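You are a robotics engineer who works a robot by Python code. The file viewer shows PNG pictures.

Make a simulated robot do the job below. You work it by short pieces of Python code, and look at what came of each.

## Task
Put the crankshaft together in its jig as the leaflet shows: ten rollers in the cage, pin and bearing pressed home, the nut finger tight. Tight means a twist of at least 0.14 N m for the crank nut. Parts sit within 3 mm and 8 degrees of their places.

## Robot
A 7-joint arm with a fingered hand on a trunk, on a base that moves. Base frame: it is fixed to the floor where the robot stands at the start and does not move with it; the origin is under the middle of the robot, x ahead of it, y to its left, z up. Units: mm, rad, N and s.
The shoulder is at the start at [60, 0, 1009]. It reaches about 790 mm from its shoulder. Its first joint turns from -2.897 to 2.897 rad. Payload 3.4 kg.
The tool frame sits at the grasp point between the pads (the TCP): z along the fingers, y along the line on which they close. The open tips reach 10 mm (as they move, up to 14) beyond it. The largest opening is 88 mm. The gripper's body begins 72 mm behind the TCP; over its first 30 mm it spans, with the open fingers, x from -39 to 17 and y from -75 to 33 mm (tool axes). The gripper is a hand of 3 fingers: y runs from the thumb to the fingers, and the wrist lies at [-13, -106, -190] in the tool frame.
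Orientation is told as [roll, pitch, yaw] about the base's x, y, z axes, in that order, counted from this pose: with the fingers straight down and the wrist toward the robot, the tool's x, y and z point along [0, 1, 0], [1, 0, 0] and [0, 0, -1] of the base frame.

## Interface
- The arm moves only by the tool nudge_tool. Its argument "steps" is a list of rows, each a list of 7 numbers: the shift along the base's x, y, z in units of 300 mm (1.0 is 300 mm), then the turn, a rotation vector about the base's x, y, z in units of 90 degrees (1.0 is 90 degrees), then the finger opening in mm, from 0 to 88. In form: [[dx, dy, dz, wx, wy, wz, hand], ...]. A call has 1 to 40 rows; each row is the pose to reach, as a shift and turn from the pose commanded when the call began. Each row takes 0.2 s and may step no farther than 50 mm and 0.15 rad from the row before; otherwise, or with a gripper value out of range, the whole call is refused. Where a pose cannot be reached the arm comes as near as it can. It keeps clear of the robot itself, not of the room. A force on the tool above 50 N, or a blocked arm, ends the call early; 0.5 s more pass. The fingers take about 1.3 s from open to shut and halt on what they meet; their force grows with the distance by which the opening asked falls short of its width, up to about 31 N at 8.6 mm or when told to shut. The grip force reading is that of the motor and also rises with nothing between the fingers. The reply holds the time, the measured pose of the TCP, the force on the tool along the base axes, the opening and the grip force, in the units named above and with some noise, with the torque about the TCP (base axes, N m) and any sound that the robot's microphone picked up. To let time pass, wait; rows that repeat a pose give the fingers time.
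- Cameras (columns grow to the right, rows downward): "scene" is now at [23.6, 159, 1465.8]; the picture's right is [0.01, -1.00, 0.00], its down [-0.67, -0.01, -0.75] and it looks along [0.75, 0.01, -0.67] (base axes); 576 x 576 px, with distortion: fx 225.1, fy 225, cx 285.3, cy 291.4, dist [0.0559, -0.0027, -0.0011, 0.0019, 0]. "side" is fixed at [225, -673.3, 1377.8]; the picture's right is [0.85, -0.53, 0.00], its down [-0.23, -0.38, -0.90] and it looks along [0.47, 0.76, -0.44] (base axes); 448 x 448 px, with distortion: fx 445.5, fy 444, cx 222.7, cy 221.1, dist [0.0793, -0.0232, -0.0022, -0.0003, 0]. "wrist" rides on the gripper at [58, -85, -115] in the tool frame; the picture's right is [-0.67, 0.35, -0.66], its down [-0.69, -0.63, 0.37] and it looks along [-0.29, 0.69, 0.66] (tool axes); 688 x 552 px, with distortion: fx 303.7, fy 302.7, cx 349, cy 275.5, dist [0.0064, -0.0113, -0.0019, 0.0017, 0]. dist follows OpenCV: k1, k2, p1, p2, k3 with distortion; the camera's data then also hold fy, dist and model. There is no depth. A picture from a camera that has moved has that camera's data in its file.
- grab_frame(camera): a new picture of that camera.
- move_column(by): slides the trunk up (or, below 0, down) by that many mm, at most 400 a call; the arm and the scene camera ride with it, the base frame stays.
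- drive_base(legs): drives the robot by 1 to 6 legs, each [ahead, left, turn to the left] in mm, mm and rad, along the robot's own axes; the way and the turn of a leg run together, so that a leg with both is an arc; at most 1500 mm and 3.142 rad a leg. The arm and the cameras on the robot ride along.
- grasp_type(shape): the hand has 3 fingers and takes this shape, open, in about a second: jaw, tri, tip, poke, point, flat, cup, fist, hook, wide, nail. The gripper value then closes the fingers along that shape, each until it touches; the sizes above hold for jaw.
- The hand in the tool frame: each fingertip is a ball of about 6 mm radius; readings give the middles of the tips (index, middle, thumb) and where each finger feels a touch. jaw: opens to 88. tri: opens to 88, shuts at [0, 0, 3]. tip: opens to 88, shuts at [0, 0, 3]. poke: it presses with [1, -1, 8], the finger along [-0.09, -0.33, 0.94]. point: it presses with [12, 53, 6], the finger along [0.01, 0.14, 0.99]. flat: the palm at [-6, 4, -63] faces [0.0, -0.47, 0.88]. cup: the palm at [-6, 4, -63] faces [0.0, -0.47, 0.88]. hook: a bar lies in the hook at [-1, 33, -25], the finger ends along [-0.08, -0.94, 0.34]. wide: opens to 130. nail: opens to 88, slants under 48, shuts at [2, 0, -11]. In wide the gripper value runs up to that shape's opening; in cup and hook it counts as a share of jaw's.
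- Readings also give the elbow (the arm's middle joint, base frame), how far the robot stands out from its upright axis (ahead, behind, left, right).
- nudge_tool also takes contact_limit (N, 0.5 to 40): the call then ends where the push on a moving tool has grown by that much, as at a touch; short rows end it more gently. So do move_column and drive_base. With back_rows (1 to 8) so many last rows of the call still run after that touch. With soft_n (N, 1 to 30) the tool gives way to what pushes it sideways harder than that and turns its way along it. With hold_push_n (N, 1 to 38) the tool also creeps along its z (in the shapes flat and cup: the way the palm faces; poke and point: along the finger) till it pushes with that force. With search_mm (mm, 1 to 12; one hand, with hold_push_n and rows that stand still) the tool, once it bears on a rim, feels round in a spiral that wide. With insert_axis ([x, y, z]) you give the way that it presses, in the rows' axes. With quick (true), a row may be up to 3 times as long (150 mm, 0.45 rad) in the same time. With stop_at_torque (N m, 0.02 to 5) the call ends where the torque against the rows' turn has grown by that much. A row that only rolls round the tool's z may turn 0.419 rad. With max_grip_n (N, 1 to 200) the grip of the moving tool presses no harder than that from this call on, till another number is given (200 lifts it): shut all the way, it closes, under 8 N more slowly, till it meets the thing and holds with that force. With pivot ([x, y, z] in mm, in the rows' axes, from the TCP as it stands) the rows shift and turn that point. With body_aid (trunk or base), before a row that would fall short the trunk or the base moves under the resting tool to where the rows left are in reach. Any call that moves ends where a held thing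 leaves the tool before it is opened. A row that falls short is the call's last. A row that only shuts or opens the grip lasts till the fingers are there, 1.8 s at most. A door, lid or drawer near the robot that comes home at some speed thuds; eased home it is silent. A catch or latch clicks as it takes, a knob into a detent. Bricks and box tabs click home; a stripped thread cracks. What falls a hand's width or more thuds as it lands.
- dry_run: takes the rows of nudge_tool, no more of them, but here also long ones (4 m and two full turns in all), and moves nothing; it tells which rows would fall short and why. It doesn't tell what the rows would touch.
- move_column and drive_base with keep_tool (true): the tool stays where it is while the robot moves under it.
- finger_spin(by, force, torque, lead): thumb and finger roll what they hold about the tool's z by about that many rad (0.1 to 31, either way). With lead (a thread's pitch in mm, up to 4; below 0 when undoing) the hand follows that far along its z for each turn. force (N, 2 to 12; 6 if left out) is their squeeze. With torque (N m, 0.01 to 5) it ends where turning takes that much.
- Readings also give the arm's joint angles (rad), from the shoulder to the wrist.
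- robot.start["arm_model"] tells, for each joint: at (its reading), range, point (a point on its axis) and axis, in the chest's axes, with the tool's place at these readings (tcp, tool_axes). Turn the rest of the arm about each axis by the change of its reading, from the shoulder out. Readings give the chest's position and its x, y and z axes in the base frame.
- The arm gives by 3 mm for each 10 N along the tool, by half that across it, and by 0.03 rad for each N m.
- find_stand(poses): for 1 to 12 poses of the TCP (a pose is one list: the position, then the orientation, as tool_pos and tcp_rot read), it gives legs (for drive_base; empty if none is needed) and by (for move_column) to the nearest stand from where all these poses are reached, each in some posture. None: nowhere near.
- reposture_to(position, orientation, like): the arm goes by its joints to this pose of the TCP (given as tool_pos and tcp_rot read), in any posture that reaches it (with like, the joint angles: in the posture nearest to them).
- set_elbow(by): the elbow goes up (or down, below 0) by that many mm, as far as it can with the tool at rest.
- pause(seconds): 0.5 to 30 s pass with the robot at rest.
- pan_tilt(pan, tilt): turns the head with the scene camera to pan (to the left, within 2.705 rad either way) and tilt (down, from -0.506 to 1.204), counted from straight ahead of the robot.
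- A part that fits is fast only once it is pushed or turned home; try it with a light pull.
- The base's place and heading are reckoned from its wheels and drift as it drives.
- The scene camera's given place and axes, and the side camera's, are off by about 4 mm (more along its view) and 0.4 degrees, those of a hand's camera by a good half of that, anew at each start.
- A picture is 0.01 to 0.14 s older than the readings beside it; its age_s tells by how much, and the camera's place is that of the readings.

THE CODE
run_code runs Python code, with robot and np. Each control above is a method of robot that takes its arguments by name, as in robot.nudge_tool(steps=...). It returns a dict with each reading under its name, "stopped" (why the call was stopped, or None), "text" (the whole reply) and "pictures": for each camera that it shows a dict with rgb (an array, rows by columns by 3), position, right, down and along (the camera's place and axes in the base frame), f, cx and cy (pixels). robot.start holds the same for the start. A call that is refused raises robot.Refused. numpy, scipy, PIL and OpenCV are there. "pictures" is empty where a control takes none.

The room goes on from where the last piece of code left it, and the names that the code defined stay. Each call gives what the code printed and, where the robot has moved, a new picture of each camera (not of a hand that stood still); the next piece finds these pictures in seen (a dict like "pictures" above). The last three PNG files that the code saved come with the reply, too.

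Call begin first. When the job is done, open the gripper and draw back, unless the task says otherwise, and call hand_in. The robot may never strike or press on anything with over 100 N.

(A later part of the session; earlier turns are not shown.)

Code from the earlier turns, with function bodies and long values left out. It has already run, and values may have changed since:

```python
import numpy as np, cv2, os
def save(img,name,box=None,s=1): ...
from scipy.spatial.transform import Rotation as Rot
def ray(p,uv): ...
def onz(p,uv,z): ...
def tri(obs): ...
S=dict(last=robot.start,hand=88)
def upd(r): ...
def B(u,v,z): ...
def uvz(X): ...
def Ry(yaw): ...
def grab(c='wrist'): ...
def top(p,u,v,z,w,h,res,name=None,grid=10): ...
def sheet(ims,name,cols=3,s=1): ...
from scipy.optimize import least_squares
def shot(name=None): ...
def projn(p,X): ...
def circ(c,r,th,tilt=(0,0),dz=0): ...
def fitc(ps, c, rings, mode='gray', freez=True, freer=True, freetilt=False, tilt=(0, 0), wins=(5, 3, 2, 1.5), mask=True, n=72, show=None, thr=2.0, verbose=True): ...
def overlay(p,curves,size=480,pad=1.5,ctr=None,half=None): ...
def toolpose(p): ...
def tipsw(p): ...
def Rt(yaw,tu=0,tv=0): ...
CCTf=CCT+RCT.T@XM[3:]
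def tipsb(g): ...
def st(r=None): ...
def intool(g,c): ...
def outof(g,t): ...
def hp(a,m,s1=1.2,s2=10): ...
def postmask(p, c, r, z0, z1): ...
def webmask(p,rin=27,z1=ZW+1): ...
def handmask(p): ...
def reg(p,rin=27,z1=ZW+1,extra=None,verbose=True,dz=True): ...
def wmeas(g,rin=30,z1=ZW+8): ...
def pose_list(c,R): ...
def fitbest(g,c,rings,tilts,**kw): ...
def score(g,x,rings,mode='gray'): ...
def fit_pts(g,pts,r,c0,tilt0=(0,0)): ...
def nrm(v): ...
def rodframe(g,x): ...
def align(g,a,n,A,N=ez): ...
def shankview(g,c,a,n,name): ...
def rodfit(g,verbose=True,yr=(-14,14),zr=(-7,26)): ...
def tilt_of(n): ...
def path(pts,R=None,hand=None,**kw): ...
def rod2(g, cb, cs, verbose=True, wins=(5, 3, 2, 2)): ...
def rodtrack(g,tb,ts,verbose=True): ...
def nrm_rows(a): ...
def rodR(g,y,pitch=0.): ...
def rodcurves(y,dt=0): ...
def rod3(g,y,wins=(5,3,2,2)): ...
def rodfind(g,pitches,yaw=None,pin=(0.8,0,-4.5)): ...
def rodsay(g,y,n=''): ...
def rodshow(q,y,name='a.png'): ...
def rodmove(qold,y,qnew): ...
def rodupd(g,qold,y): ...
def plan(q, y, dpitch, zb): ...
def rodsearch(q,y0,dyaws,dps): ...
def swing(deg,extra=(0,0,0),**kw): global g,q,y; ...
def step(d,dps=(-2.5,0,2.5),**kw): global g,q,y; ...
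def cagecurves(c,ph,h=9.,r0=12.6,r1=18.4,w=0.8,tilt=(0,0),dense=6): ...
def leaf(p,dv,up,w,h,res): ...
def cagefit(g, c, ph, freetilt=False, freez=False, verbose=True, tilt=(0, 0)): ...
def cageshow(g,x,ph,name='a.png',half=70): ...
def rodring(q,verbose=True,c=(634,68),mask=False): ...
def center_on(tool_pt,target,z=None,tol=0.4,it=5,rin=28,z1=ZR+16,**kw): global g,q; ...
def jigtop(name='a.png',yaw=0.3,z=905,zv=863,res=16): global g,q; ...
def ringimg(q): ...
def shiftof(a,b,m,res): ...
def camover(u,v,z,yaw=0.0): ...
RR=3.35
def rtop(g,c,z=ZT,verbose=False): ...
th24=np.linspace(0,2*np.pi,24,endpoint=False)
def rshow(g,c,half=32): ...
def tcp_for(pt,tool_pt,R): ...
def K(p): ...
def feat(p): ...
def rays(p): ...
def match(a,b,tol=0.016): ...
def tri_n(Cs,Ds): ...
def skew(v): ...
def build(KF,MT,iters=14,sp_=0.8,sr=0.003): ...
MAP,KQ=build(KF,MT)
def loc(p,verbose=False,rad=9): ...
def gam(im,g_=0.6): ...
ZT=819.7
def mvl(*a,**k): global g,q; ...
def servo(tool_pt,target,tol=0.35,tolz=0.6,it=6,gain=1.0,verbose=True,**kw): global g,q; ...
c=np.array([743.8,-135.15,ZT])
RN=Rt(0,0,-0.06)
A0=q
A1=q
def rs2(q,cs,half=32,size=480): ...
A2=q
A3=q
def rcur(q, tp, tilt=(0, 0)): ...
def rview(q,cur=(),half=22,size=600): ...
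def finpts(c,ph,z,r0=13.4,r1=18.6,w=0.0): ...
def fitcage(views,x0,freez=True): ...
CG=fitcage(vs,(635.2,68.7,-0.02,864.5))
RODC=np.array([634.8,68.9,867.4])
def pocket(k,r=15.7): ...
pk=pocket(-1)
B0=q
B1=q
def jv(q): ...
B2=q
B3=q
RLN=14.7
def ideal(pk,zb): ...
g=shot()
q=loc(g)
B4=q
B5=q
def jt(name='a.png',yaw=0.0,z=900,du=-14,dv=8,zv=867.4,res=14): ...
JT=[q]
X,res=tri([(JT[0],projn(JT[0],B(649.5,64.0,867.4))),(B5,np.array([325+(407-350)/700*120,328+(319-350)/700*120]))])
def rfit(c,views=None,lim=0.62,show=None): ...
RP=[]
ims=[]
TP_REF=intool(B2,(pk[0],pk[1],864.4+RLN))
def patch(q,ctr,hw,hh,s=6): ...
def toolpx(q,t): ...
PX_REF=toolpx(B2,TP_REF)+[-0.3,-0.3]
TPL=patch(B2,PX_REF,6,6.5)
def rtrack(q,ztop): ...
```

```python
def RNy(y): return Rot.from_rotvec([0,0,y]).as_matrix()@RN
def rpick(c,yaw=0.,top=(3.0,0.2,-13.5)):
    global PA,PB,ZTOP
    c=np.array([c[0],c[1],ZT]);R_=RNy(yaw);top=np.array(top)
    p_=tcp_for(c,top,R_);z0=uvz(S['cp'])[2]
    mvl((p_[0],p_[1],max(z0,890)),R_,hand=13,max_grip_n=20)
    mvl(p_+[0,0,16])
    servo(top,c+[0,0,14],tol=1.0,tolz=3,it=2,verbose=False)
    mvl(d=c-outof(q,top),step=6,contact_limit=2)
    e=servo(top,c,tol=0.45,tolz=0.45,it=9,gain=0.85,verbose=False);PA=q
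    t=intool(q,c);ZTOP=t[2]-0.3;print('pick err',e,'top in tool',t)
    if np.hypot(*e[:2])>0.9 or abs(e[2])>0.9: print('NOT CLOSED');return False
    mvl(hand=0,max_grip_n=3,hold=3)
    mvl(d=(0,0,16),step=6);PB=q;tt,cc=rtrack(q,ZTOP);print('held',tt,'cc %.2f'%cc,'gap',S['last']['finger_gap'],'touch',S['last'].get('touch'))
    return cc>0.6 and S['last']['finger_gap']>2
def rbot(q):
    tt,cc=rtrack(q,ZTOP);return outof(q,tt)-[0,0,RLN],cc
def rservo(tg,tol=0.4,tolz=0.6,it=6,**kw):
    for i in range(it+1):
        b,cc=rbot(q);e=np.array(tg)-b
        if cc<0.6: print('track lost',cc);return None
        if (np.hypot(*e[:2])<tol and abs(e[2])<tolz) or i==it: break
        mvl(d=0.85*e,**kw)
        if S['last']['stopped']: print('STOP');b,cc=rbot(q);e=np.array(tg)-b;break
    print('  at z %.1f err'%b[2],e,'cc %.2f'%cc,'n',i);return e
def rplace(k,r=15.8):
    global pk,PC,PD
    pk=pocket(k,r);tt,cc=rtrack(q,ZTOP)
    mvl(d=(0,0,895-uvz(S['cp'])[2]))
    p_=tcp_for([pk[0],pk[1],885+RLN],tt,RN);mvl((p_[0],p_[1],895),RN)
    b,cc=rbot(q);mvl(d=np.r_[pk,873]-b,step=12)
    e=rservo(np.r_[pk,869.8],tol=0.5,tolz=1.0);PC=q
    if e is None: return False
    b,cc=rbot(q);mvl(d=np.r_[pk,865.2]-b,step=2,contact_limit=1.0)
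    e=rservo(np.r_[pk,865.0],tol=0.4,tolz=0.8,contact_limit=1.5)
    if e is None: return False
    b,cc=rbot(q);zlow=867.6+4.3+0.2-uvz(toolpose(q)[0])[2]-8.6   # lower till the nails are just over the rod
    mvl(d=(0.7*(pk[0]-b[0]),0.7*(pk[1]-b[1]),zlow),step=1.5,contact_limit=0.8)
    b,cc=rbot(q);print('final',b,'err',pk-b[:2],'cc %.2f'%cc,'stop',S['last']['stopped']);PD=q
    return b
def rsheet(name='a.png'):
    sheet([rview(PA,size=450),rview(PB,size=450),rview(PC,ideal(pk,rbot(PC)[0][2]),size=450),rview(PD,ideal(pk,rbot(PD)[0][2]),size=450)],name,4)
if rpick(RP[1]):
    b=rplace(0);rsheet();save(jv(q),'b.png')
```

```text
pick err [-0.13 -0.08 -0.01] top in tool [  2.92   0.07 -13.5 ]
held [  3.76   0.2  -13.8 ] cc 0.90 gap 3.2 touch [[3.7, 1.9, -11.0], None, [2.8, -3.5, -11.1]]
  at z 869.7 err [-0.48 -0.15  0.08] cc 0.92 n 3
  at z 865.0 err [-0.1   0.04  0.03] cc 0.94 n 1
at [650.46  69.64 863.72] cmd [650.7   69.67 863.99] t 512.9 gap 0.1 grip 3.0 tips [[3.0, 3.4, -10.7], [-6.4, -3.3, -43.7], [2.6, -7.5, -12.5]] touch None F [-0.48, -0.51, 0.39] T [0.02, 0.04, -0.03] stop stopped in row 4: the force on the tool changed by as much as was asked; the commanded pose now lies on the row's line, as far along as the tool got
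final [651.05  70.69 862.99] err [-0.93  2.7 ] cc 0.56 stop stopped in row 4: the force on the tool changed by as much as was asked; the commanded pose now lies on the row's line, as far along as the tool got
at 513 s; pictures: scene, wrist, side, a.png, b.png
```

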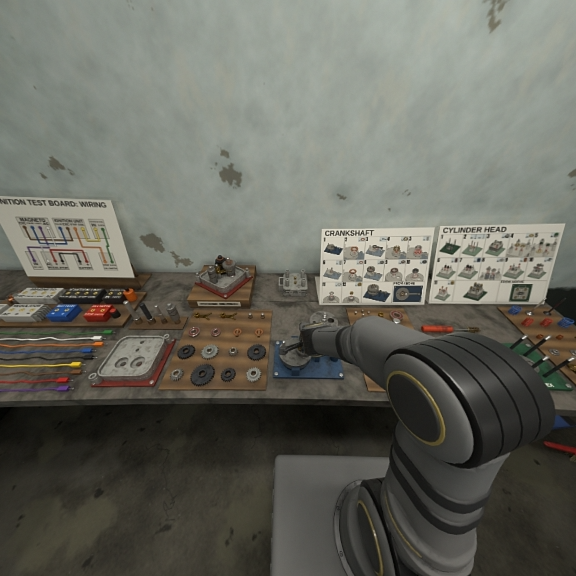

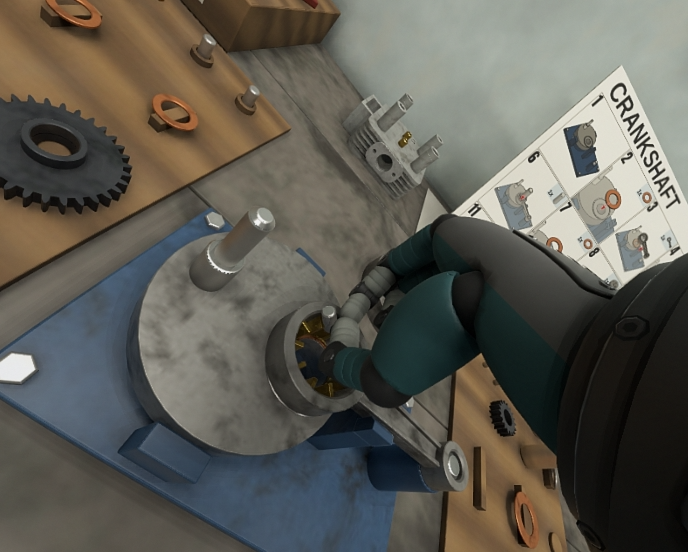

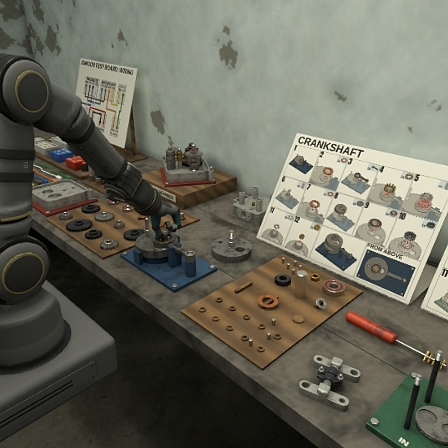

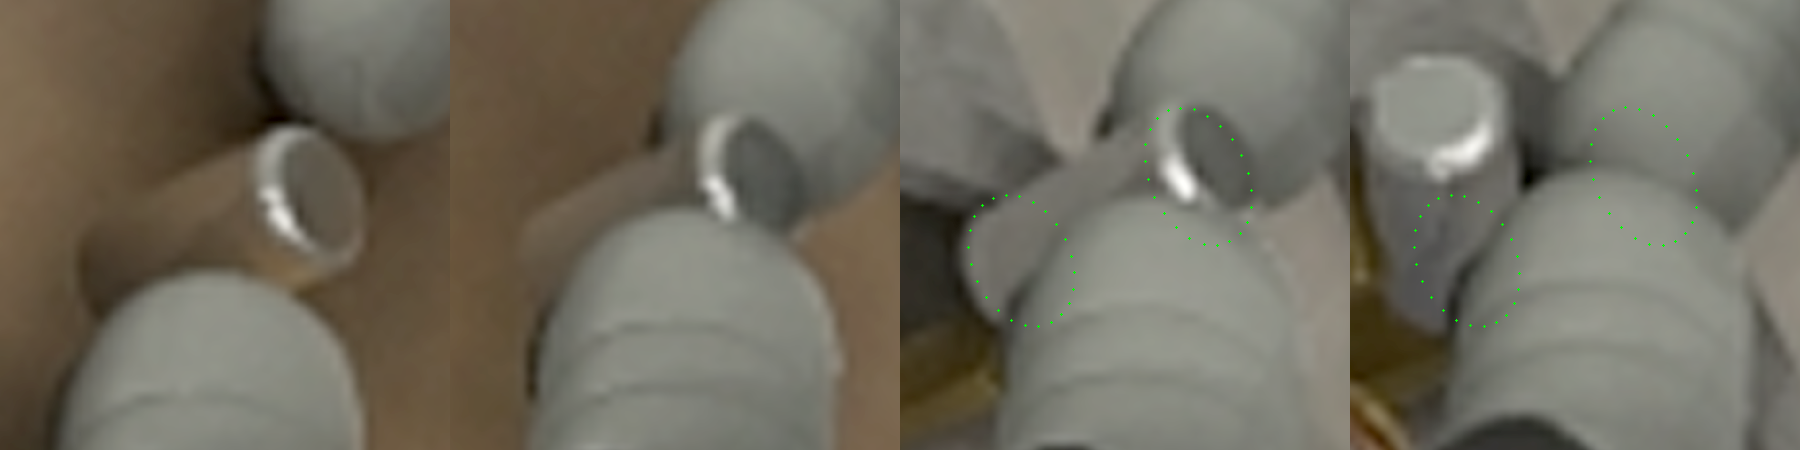

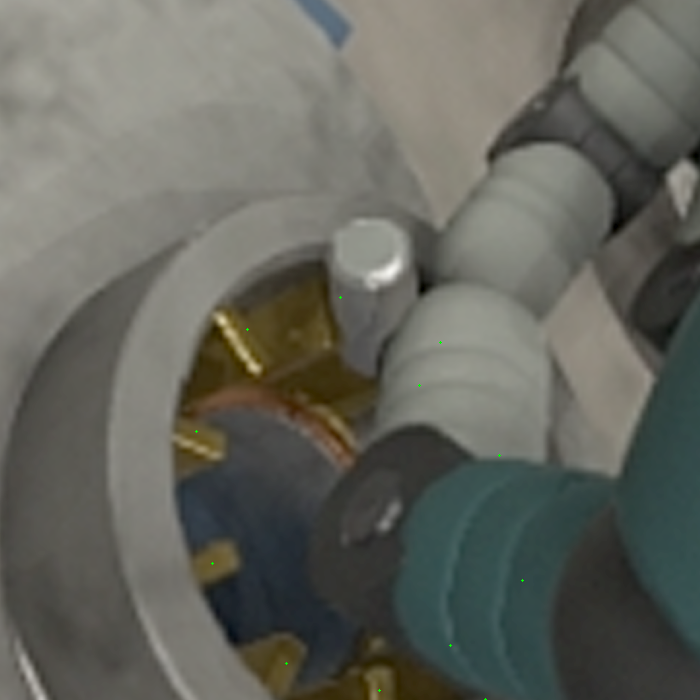

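```python
r=upd(robot.pause(seconds=0.5));g=shot();q=loc(g,True);st();E0=q
im1=gam(overlay(q,[np.zeros((1,3))],size=800,half=30,ctr=np.array([330.,322.])),0.6)
im2=gam(overlay(q,[finpts(CG[:2],CG[2],CG[3],w=s_).reshape(-1,3) for s_ in (-.9,.9)]+[circ(RODC,r_,np.linspace(0,6.28,120)) for r_ in (20.5,25.1)],size=800,half=30,ctr=np.array([330.,322.])),0.6)
sheet([im1,im2],'a.png',2)
sd=grab('side');save(sd['rgb'],'b.png',(135,205,205,265),12)
print(tipsb(q))
```

```text
loc in 377/401 sig 0.07 d [-0.16 -0.2   0.1 ]
t 513.4 gap 0.1 grip 3.0 tips [[3.0, 3.4, -10.7], [-6.4, -3.3, -43.7], [2.1, -5.6, -12.4]] touch None F [-0.14, -0.48, 0.76] T [0.01, -0.02, 0.05] stop None
[[653.12  72.52 874.72]
 [644.39  63.   907.21]
 [644.03  71.57 875.85]]
at 513 s; pictures: scene, wrist, side, a.png, b.png
```

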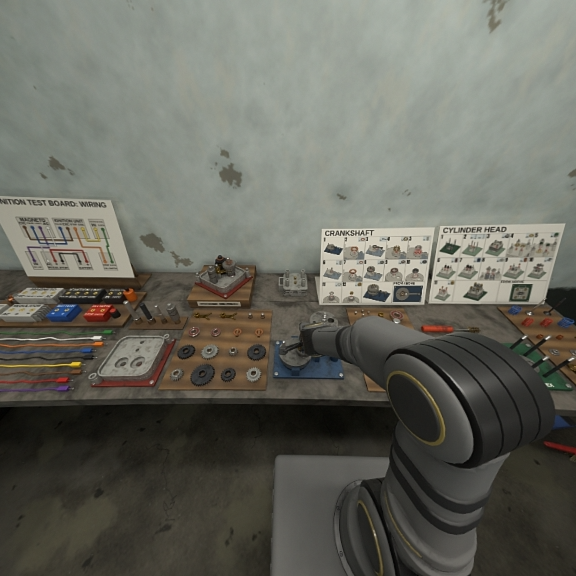

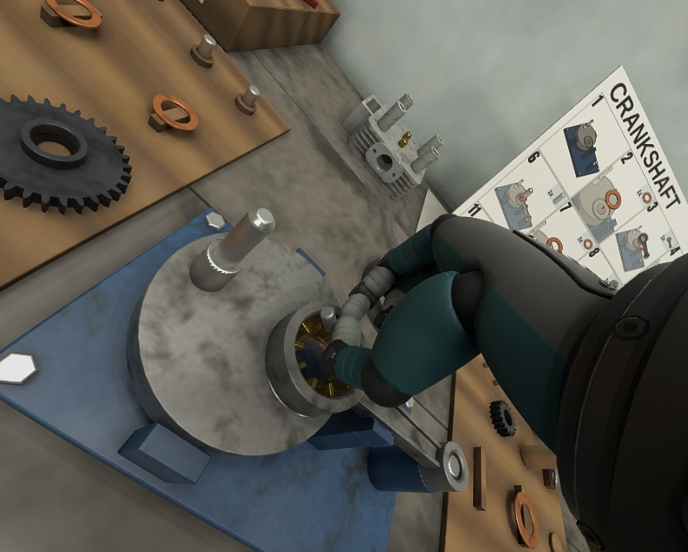

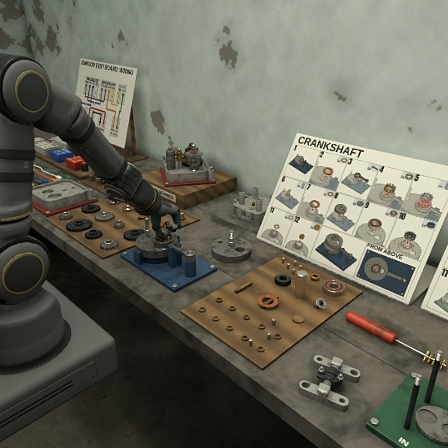

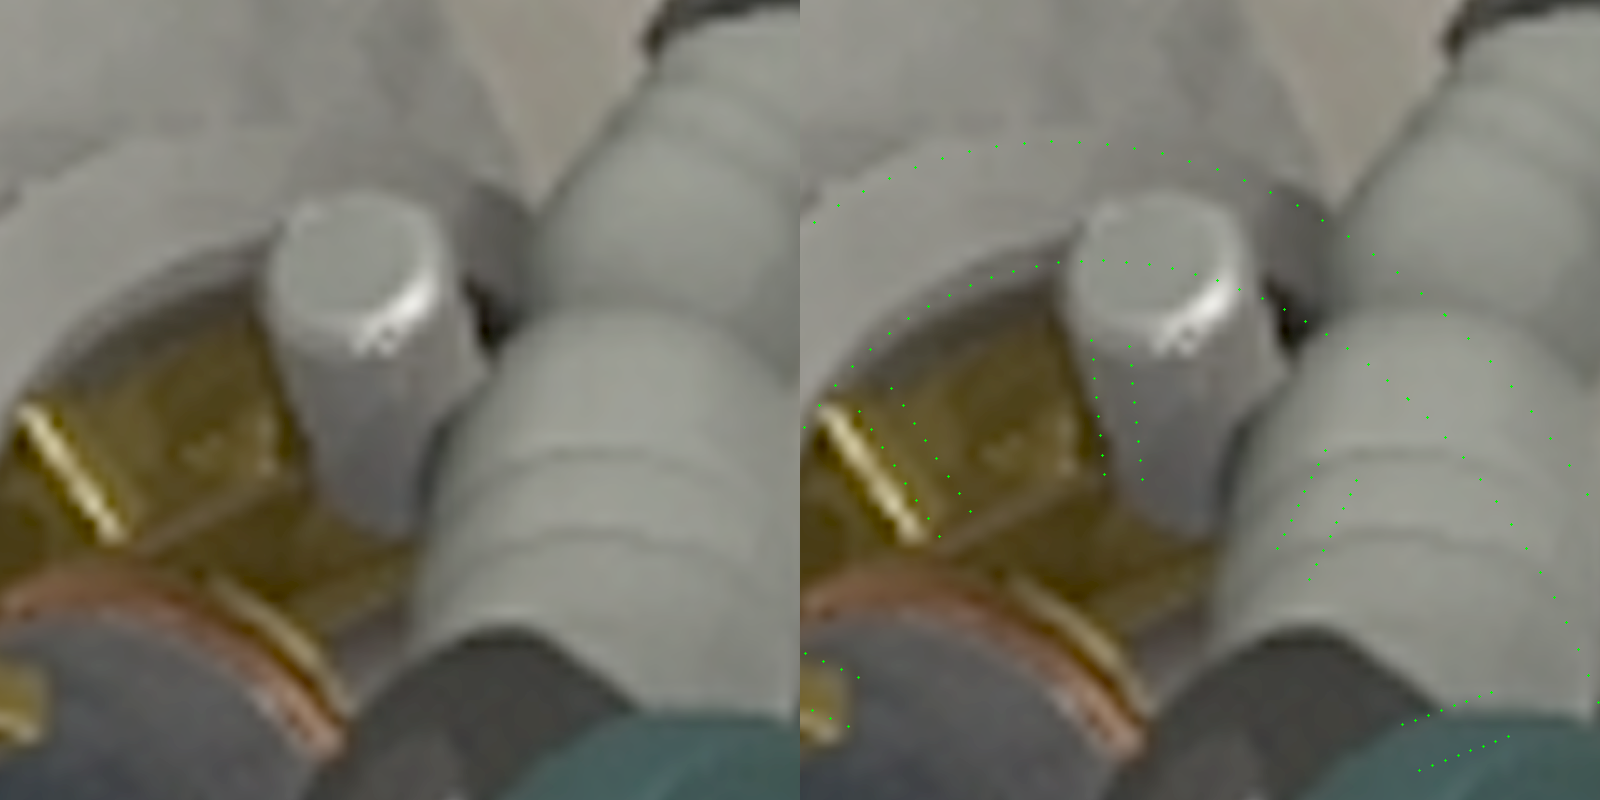

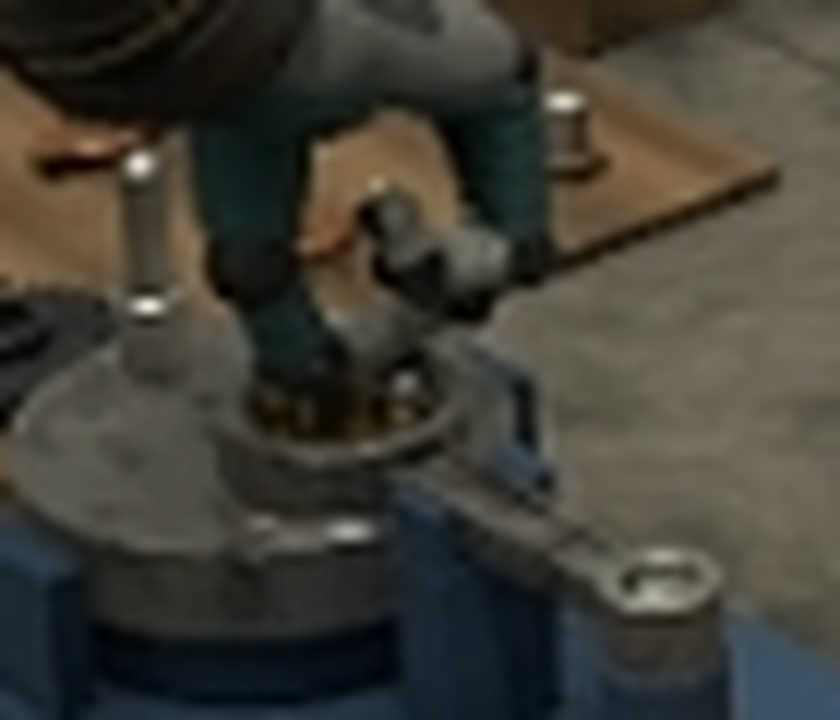

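```python
def cyl(b,ax,L=RLN):
    ax=np.array(ax)/np.linalg.norm(ax);e1=np.cross(ax,[1,0,0]);e1/=np.linalg.norm(e1);e2=np.cross(ax,e1)
    return [np.array([B(*p_) for p_ in np.array(b)+ax*s+r_*(np.cos(th24)[:,None]*e1+np.sin(th24)[:,None]*e2)]) for s,r_ in ((0.9,RR),(L-0.9,RR),(L,RR-0.9))]
def zp(x,y): return np.array([330+(x-400)/13.333,322+(y-400)/13.333])
RC2=fitc([E0],RODC,[(25.1,1,0,'near'),(20.5,-1,0,'near')],freez=False,freer=False,wins=(3,2,1.5),mask=cv2.erode(handmask(E0),np.ones((3,3),np.uint8)))
CG2=fitcage([E0],(635.2,69.3,0.04,863.68),freez=False);print(CG2,np.degrees(CG2[2]))
ims=[]
for zb in (862,863.5,865,866.5):
    b=uvz(onz(E0,zp(408,462),zb));o,d=ray(E0,zp(352,252));o=uvz(o);d=uvz(d)
    w=o-b;bb=w@d;s=-bb-np.sqrt(bb*bb-(w@w-RLN**2));t=o+s*d;ax=(t-b)/RLN
    P=np.concatenate([np.array([uvz(p_) for p_ in cyl(b+ax*s_,ax)[0]]) for s_ in np.linspace(0,12.9,27)])
    rel_=P[:,:2]-RC2[:2];rr_=np.hypot(*rel_.T);wall=(19.25+np.clip(P[:,2]-866.1,0,9)-rr_)[P[:,2]<867.4].min()
    out=[]
    for k in (0,1,2):
        a=CG2[2]+k*np.pi/5;F=np.array([np.r_[CG2[:2]+r_*np.array([np.cos(a),np.sin(a)])+s_*np.array([-np.sin(a),np.cos(a)]),863.7] for r_ in np.linspace(13.1,18.9,12) for s_ in (-.9,.9)])
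        al=np.clip((F-b)@ax,0,RLN);dd=np.linalg.norm(F-b-al[:,None]*ax,axis=1)-RR;out.append((round(dd.min(),2),round(al[dd.argmin()],1)))
    tb=tipsb(E0)[::2];al=(tb-b)@ax
    print(zb,'b',b,'t',t,'ax',ax,'wall %.2f'%wall,'fins',out,'balls',np.linalg.norm(tb-b-al[:,None]*ax,axis=1)-RR,al)
    ims.append(gam(overlay(E0,cyl(b,ax),size=600,half=22,ctr=np.array([330.,322.])),0.6))
sheet(ims[1:3],'a.png',2)
```

```text
c [635.01  69.44 867.4 ] tilt [0. 0.] dia [50.2 41. ] n 34 med 0.22
[635.24  68.45   0.08 863.68] 4.614275363924753
862 b [650.84  72.69 862.  ] t [647.83  83.11 871.92] ax [-0.21  0.71  0.67] wall -0.58 fins [(np.float64(-0.67), np.float64(0.0)), (np.float64(-0.27), np.float64(5.7)), (np.float64(7.55), np.float64(10.1))] balls [6.81 8.51] [7.99 9.95]
863.5 b [649.58  73.42 863.5 ] t [646.45  83.78 873.45] ax [-0.21  0.7   0.68] wall 0.56 fins [(np.float64(-0.44), np.float64(0.0)), (np.float64(-0.18), np.float64(3.6)), (np.float64(7.0), np.float64(7.7))] balls [6.69 7.56] [6.21 8.23]
865 b [648.32  74.15 865.  ] t [645.08  84.44 874.99] ax [-0.22  0.7   0.68] wall 1.70 fins [(np.float64(0.6), np.float64(0.0)), (np.float64(-0.1), np.float64(1.5)), (np.float64(6.53), np.float64(5.9))] balls [6.69 6.67] [4.4 6.5]
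866.5 b [647.06  74.89 866.5 ] t [643.72  85.11 876.52] ax [-0.23  0.7   0.68] wall 2.90 fins [(np.float64(2.06), np.float64(0.0)), (np.float64(0.04), np.float64(0.0)), (np.float64(6.17), np.float64(4.1))] balls [6.81 5.87] [2.58 4.75]
at 513 s; pictures: a.png
```

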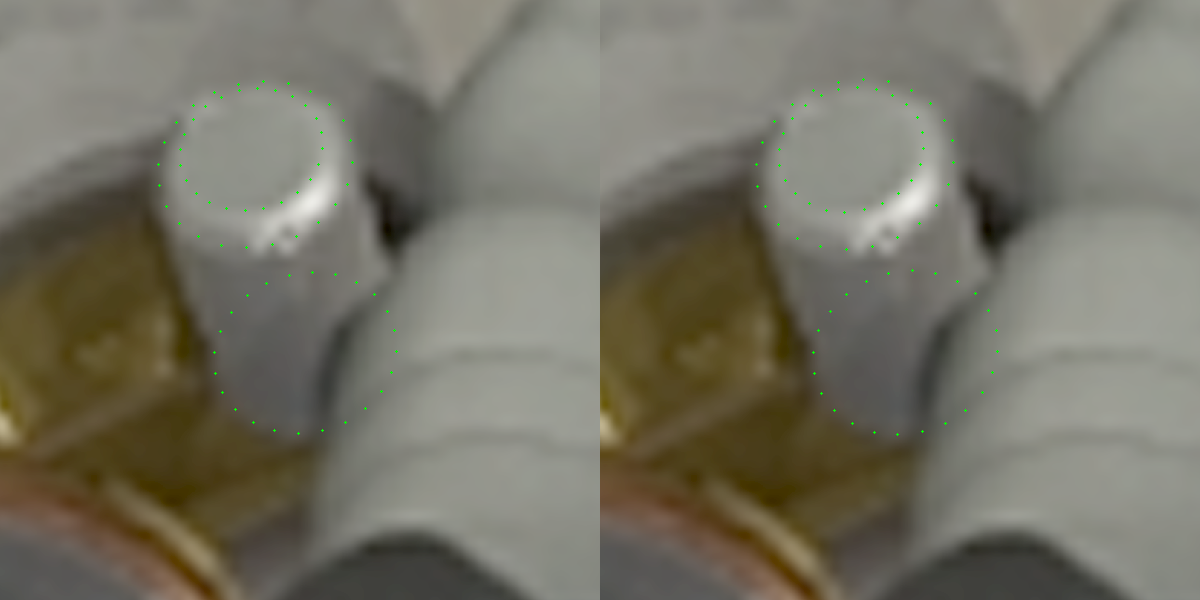

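```python
mvl(d=(0,-1.0,1.5),step=0.5);E1=q;st()
mvl(d=(0,-2.5,3),step=1);E2=q;st()
def jz(q,c=(648,78,867),half=30,size=600,cur=()): return gam(overlay(q,list(cur) or [np.zeros((1,3))],size=size,half=half,ctr=projn(q,B(*c))),0.6)
sheet([jz(E0),jz(E1),jz(E2)],'a.png',3)
```

```text
t 514.8 gap 0.1 grip 2.9 tips [[3.0, 3.4, -10.7], [-6.4, -3.3, -43.7], [2.6, -5.4, -13.4]] touch None F [-0.47, -0.2, -0.2] T [0.01, 0.01, 0.02] stop None
t 516.1 gap 0.1 grip 3.2 tips [[3.0, 3.4, -10.7], [-6.4, -3.3, -43.7], [2.6, -5.4, -13.4]] touch None F [0.04, -0.25, 0.1] T [0.01, 0.0, 0.0] stop None
at 516 s; pictures: scene, wrist, side, a.png
```

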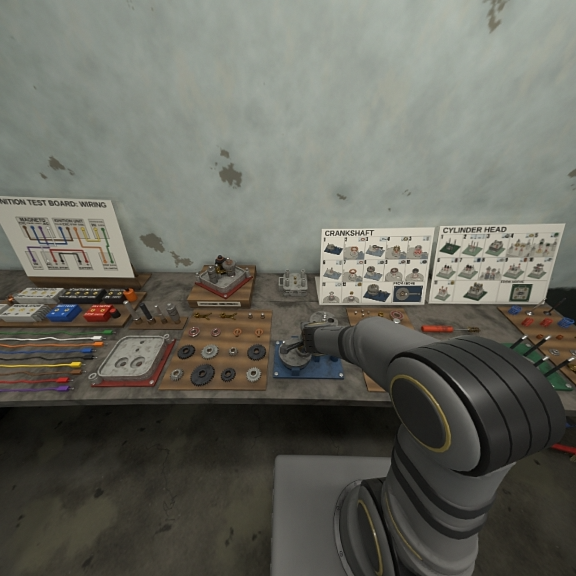

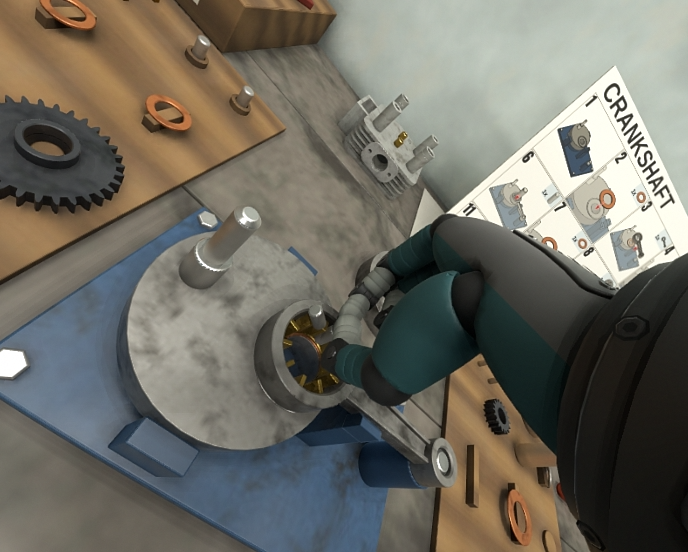

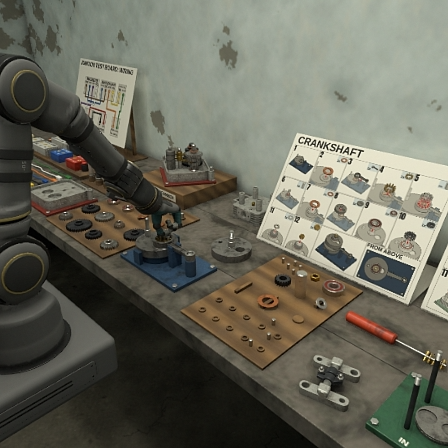

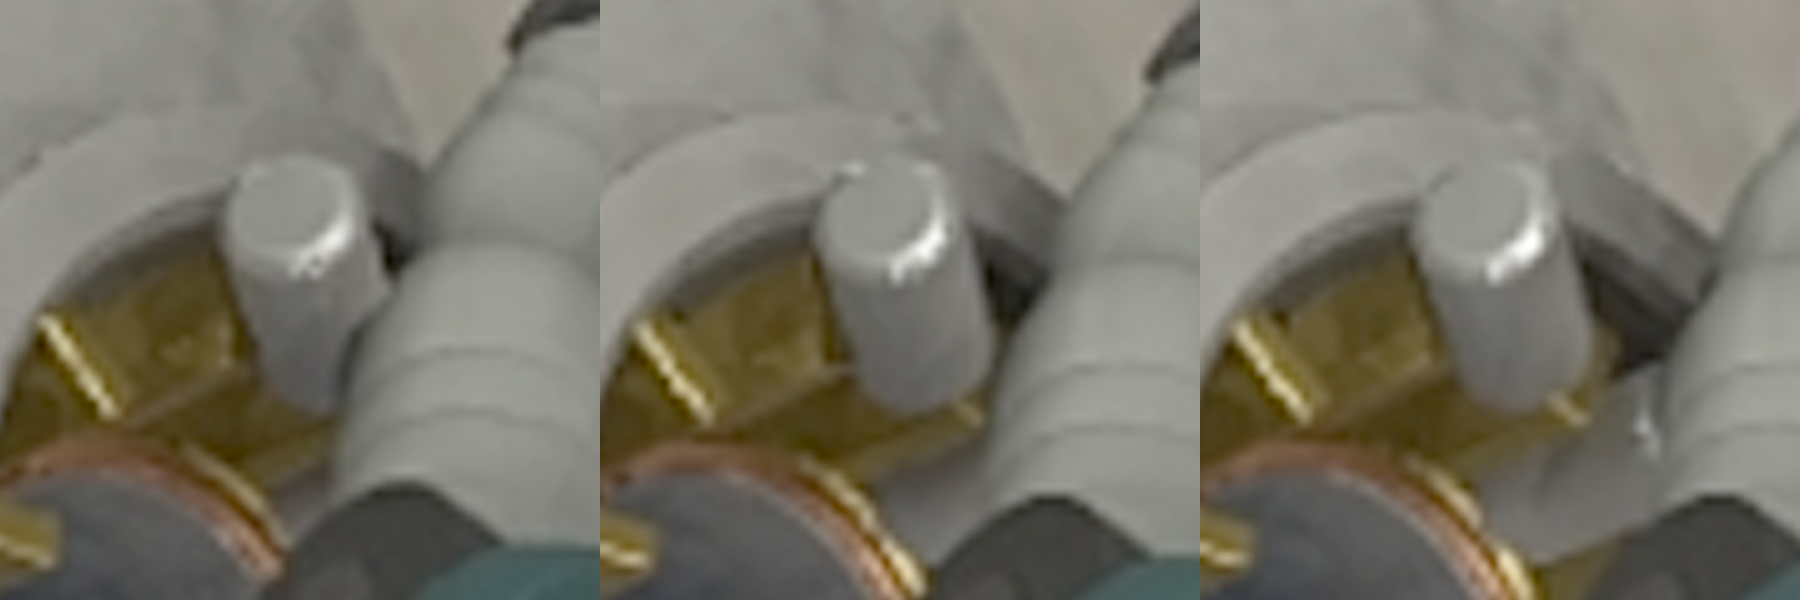

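```python
mvl(d=(0,-3,25),step=8)
r=upd(robot.grasp_type(shape='poke'));S['hand']=88
mvl(hand=0,max_grip_n=20);st();E3=q
jt('b.png');E4=q
CG2=fitcage([E4],(635.2,68.6,0.08,863.68),freez=False);print(CG2,np.degrees(CG2[2]))
RC2=fitc([E4],RODC,[(25.1,1,0,'near'),(20.5,-1,0,'near')],freez=False,freer=False,wins=(3,2,1.5),mask=False)
b=np.array([649.58,73.42,863.5]);ax=np.array([-0.21,0.7,0.68])
sheet([jz(E3,cur=cyl(b,ax)),jz(E4,cur=cyl(b,ax)),gam(overlay(E3,[tipsw(E3)[:1]],size=600,half=30,ctr=projn(E3,tipsw(E3)[0])),0.6)],'a.png',3)
```

```text
t 519.8 gap 0.1 grip 0.1 tips [[3.1, -0.4, 1.7], [-8.3, -3.1, -39.1], [4.9, -2.5, -34.6]] touch None F [-0.3, -0.05, -0.11] T [0.0, 0.02, -0.02] stop None
[634.83  69.57   0.07 863.68] 3.832974191860695
c [635.16  69.25 867.4 ] tilt [0. 0.] dia [50.2 41. ] n 62 med 0.13
at 521 s; pictures: scene, wrist, side, b.png, a.png
```

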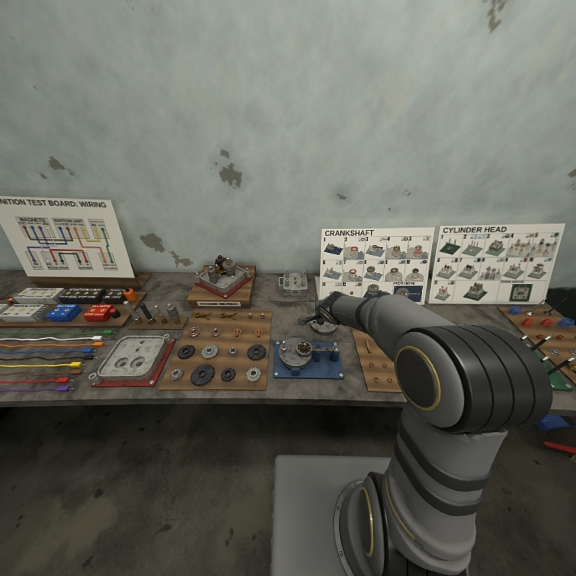

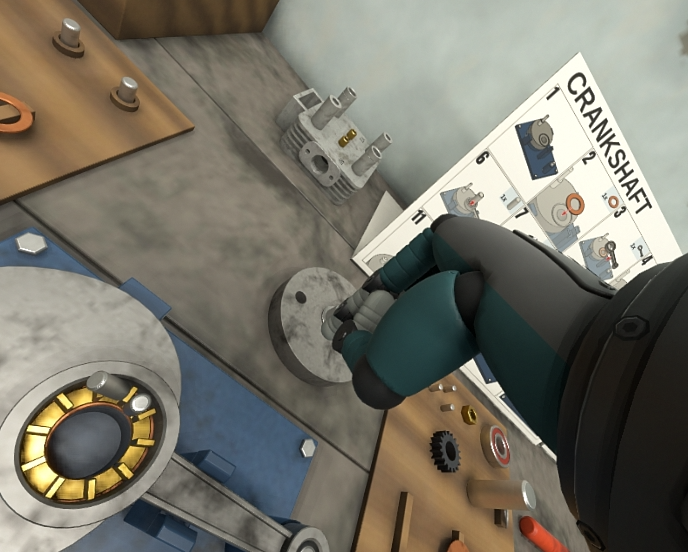

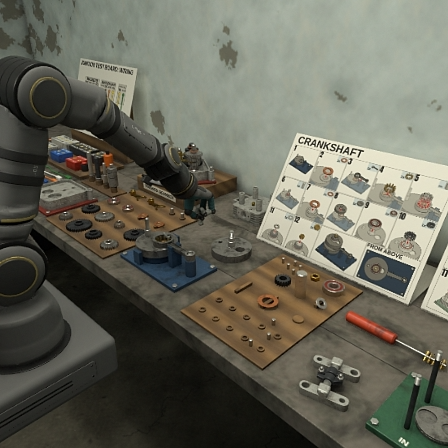

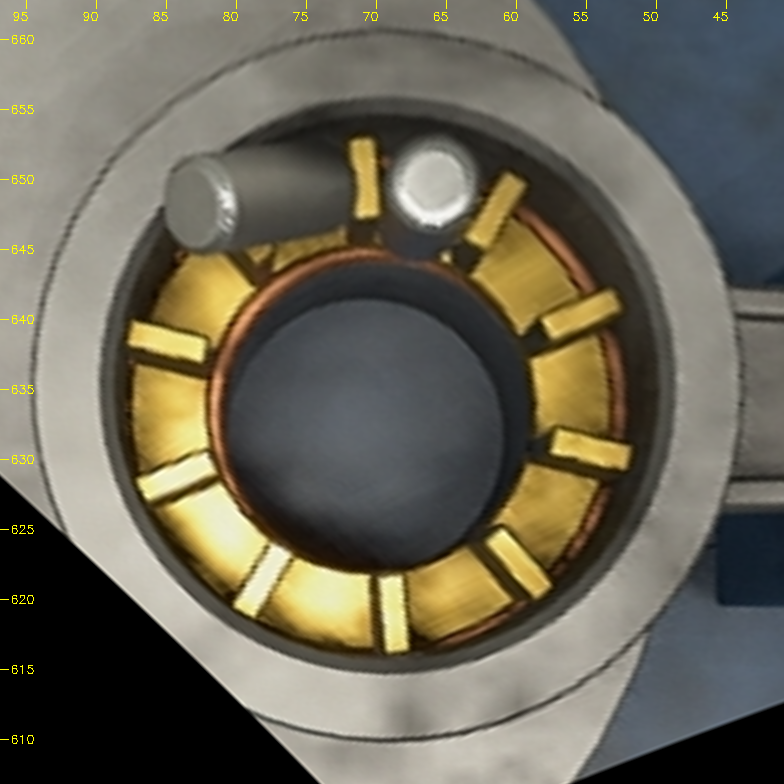

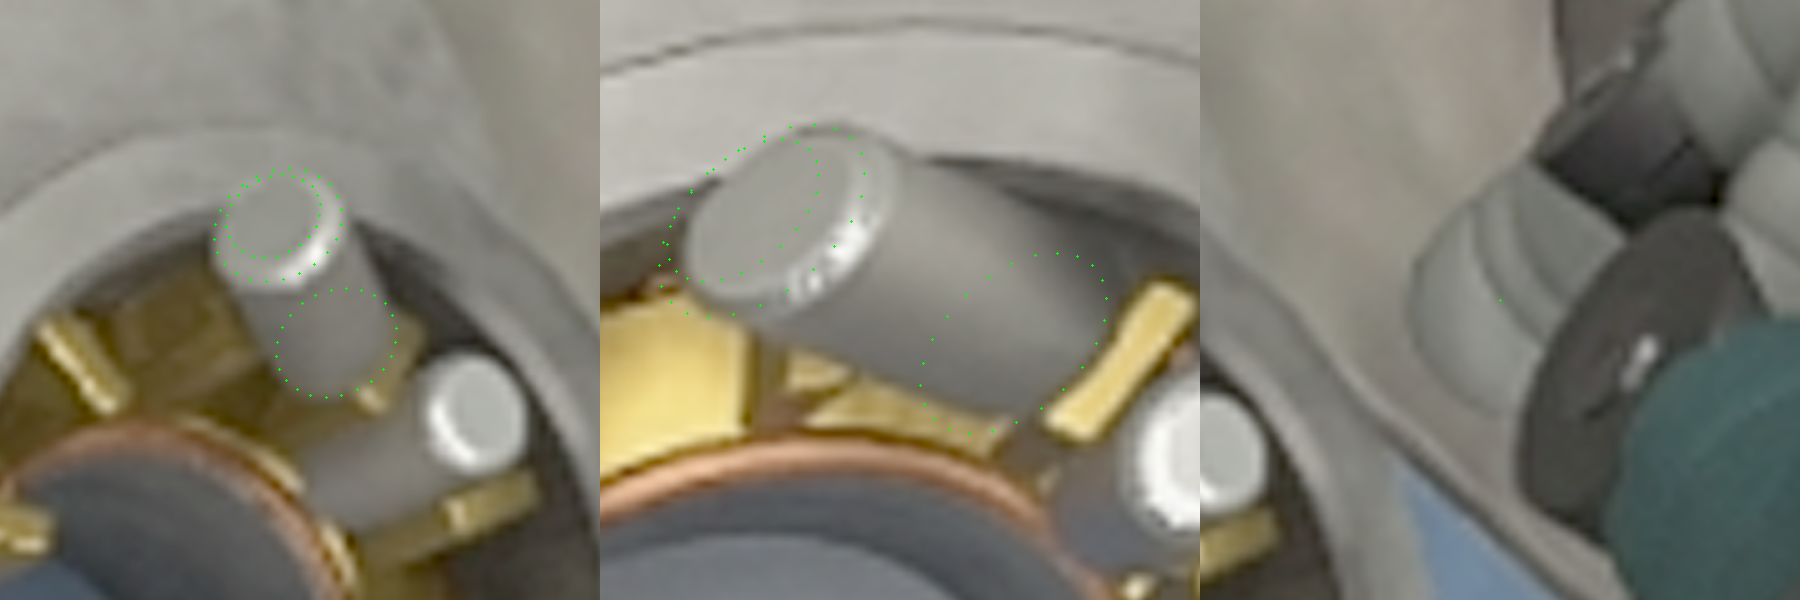

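```python
def jzp(q,xy,c=(648,78,867),half=30,size=600): return projn(q,B(*c))+(np.array(xy)-size/2)*2*half/size
X,res=tri([(E3,jzp(E3,(272,222))),(E4,jzp(E4,(172,217))),(E2,jzp(E2,(276,208)))]);print(uvz(X),res);LT=uvz(X)
b=np.array([649.7,72.6,863.0]);ax=(LT-b)/np.linalg.norm(LT-b);b=LT-RLN*ax;print(b,ax,np.degrees(np.arccos(ax[2])))
sheet([jz(E3,cur=cyl(b,ax)),jz(E4,cur=cyl(b,ax)),jz(E2,cur=cyl(b,ax))],'a.png',3)
sheet([gam(top(KQ[i],682,-153,814,30,64,12,grid=5)) for i in (4,5,9,22)],'b.png',4)
```

```text
[647.22  83.11 871.75] [0.1, 0.2, 0.18]
[649.84  72.   862.5 ] [-0.18  0.76  0.63] 50.97398742135921
at 521 s; pictures: a.png, b.png
```

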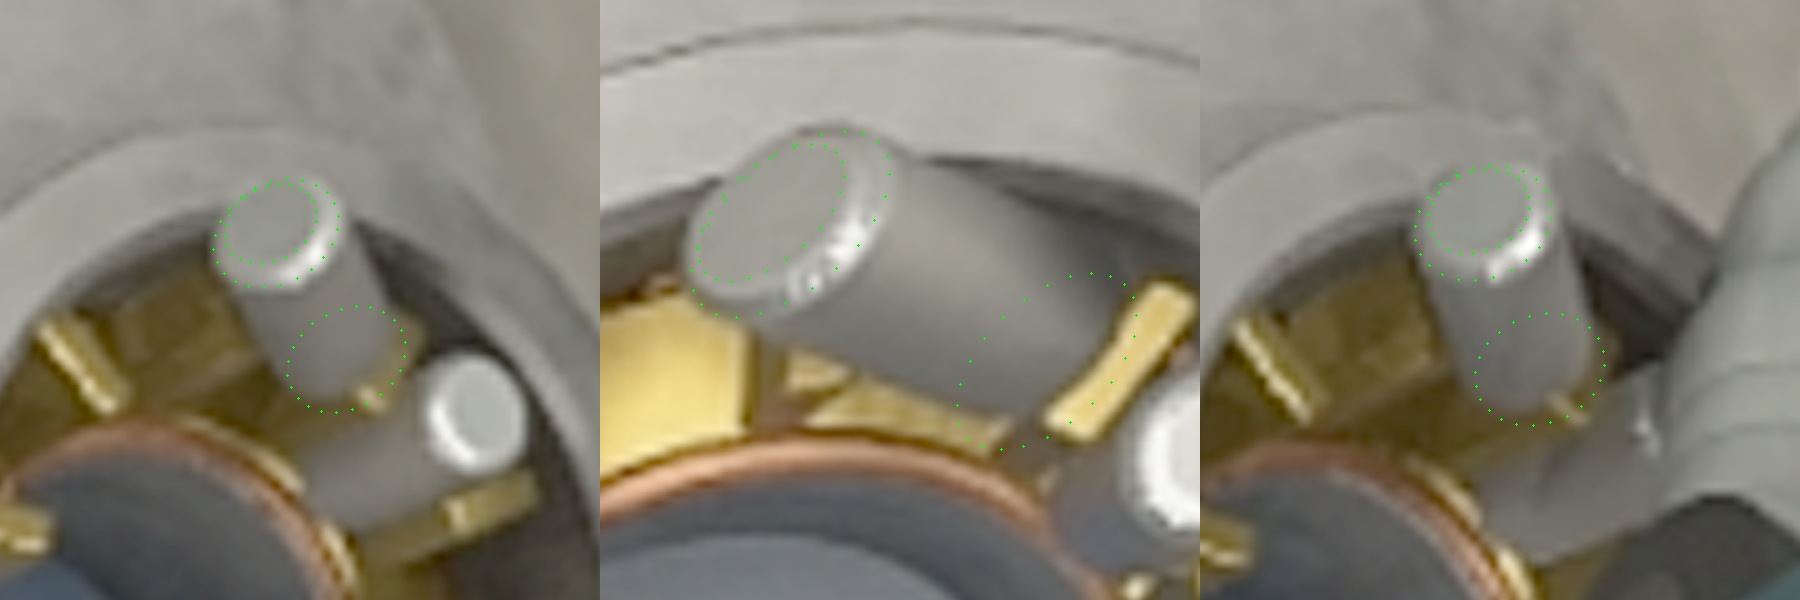

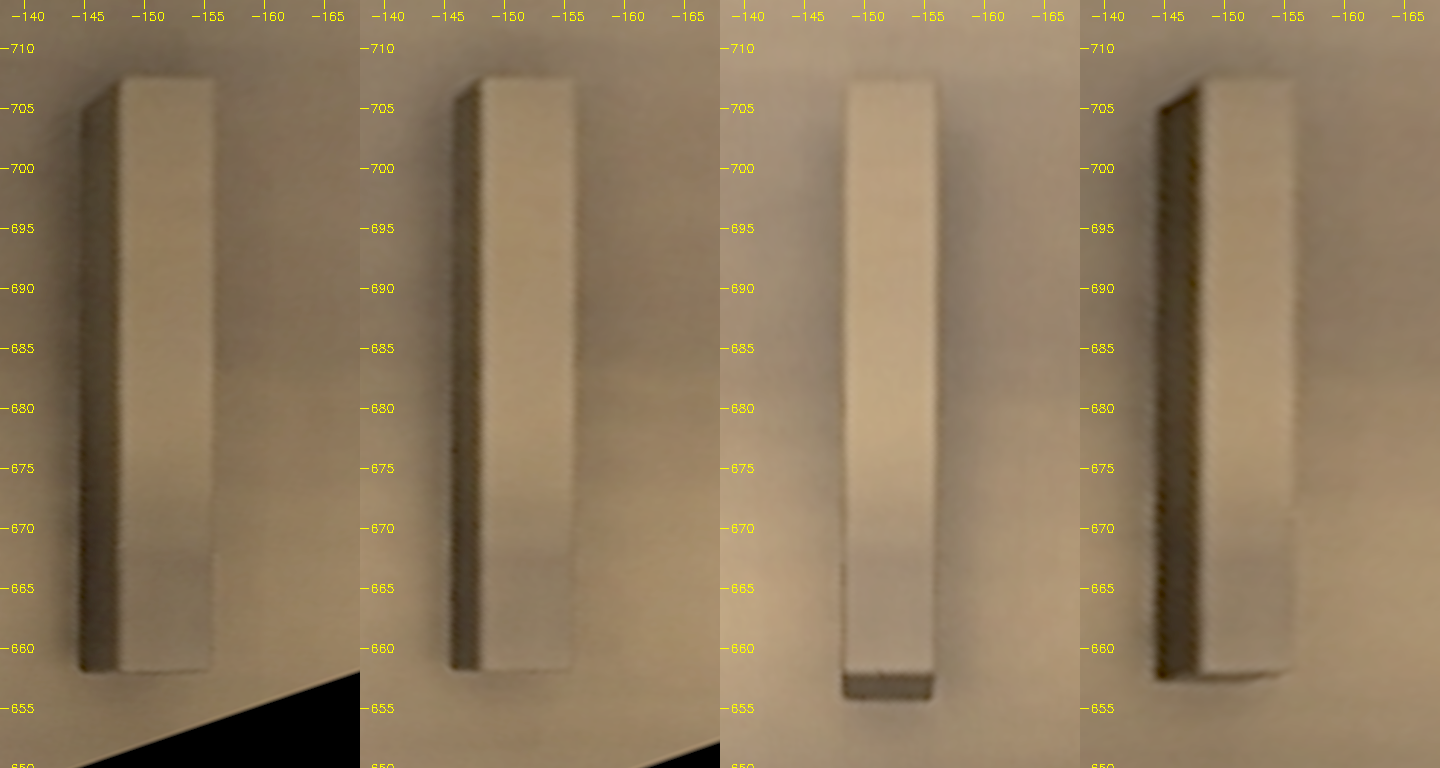

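```python
def dry(poses):
    rows=[]
    for p_,R_ in poses:
        dw=Rot.from_matrix(R_@S['cR'].T).as_rotvec();rows.append([float(v) for v in list((B(*p_)-S['cp'])/300)+list(dw/(np.pi/2))+[S['hand']]])
    r=robot.dry_run(steps=rows);print(r['text'][:700])
dry([((690,-152,900),Ry(0)),((690,-152,860),Ry(1.57)),((690,-152,810),Ry(1.57))])
dry([((690,-152,900),Ry(0)),((690,-152,860),Ry(-1.57)),((690,-152,810),Ry(-1.57))])
for tu in (-0.8,-0.45,0.45,0.8):
    print(tu);dry([((648,80,900),Rt(0.25,tu,0)),((648,80,868),Rt(0.25,tu,0))])
```

```text
every row is in reach
fingertips at the last pose, as now bent (base frame): [[706.0, 3.0, 808.0], [716.0, 3.0, 849.0], [703.0, 0.0, 845.0]]
every row is in reach
fingertips at the last pose, as now bent (base frame): [[709.0, 6.0, 808.0], [699.0, 6.0, 849.0], [712.0, 9.0, 845.0]]
-0.8
every row is in reach
fingertips at the last pose, as now bent (base frame): [[613.0, 221.0, 865.0], [609.0, 243.0, 901.0], [605.0, 248.0, 889.0]]
-0.45
every row is in reach
fingertips at the last pose, as now bent (base frame): [[613.0, 222.0, 865.0], [612.0, 230.0, 907.0], [607.0, 239.0, 898.0]]
0.45
every row is in reach
fingertips at the last pose, as now bent (base frame): [[613.0, 223.0, 867.0], [619.0, 197.0, 899.0], [613.0, 209.0, 901.0]]
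0.8
every row is in reach
fingertips at the last pose, as now bent (base frame): [[613.0, 224.0, 868.0], [621.0, 188.0, 889.0], [616.0, 199.0, 895.0]]
at 521 s; pictures: scene, wrist, side
```

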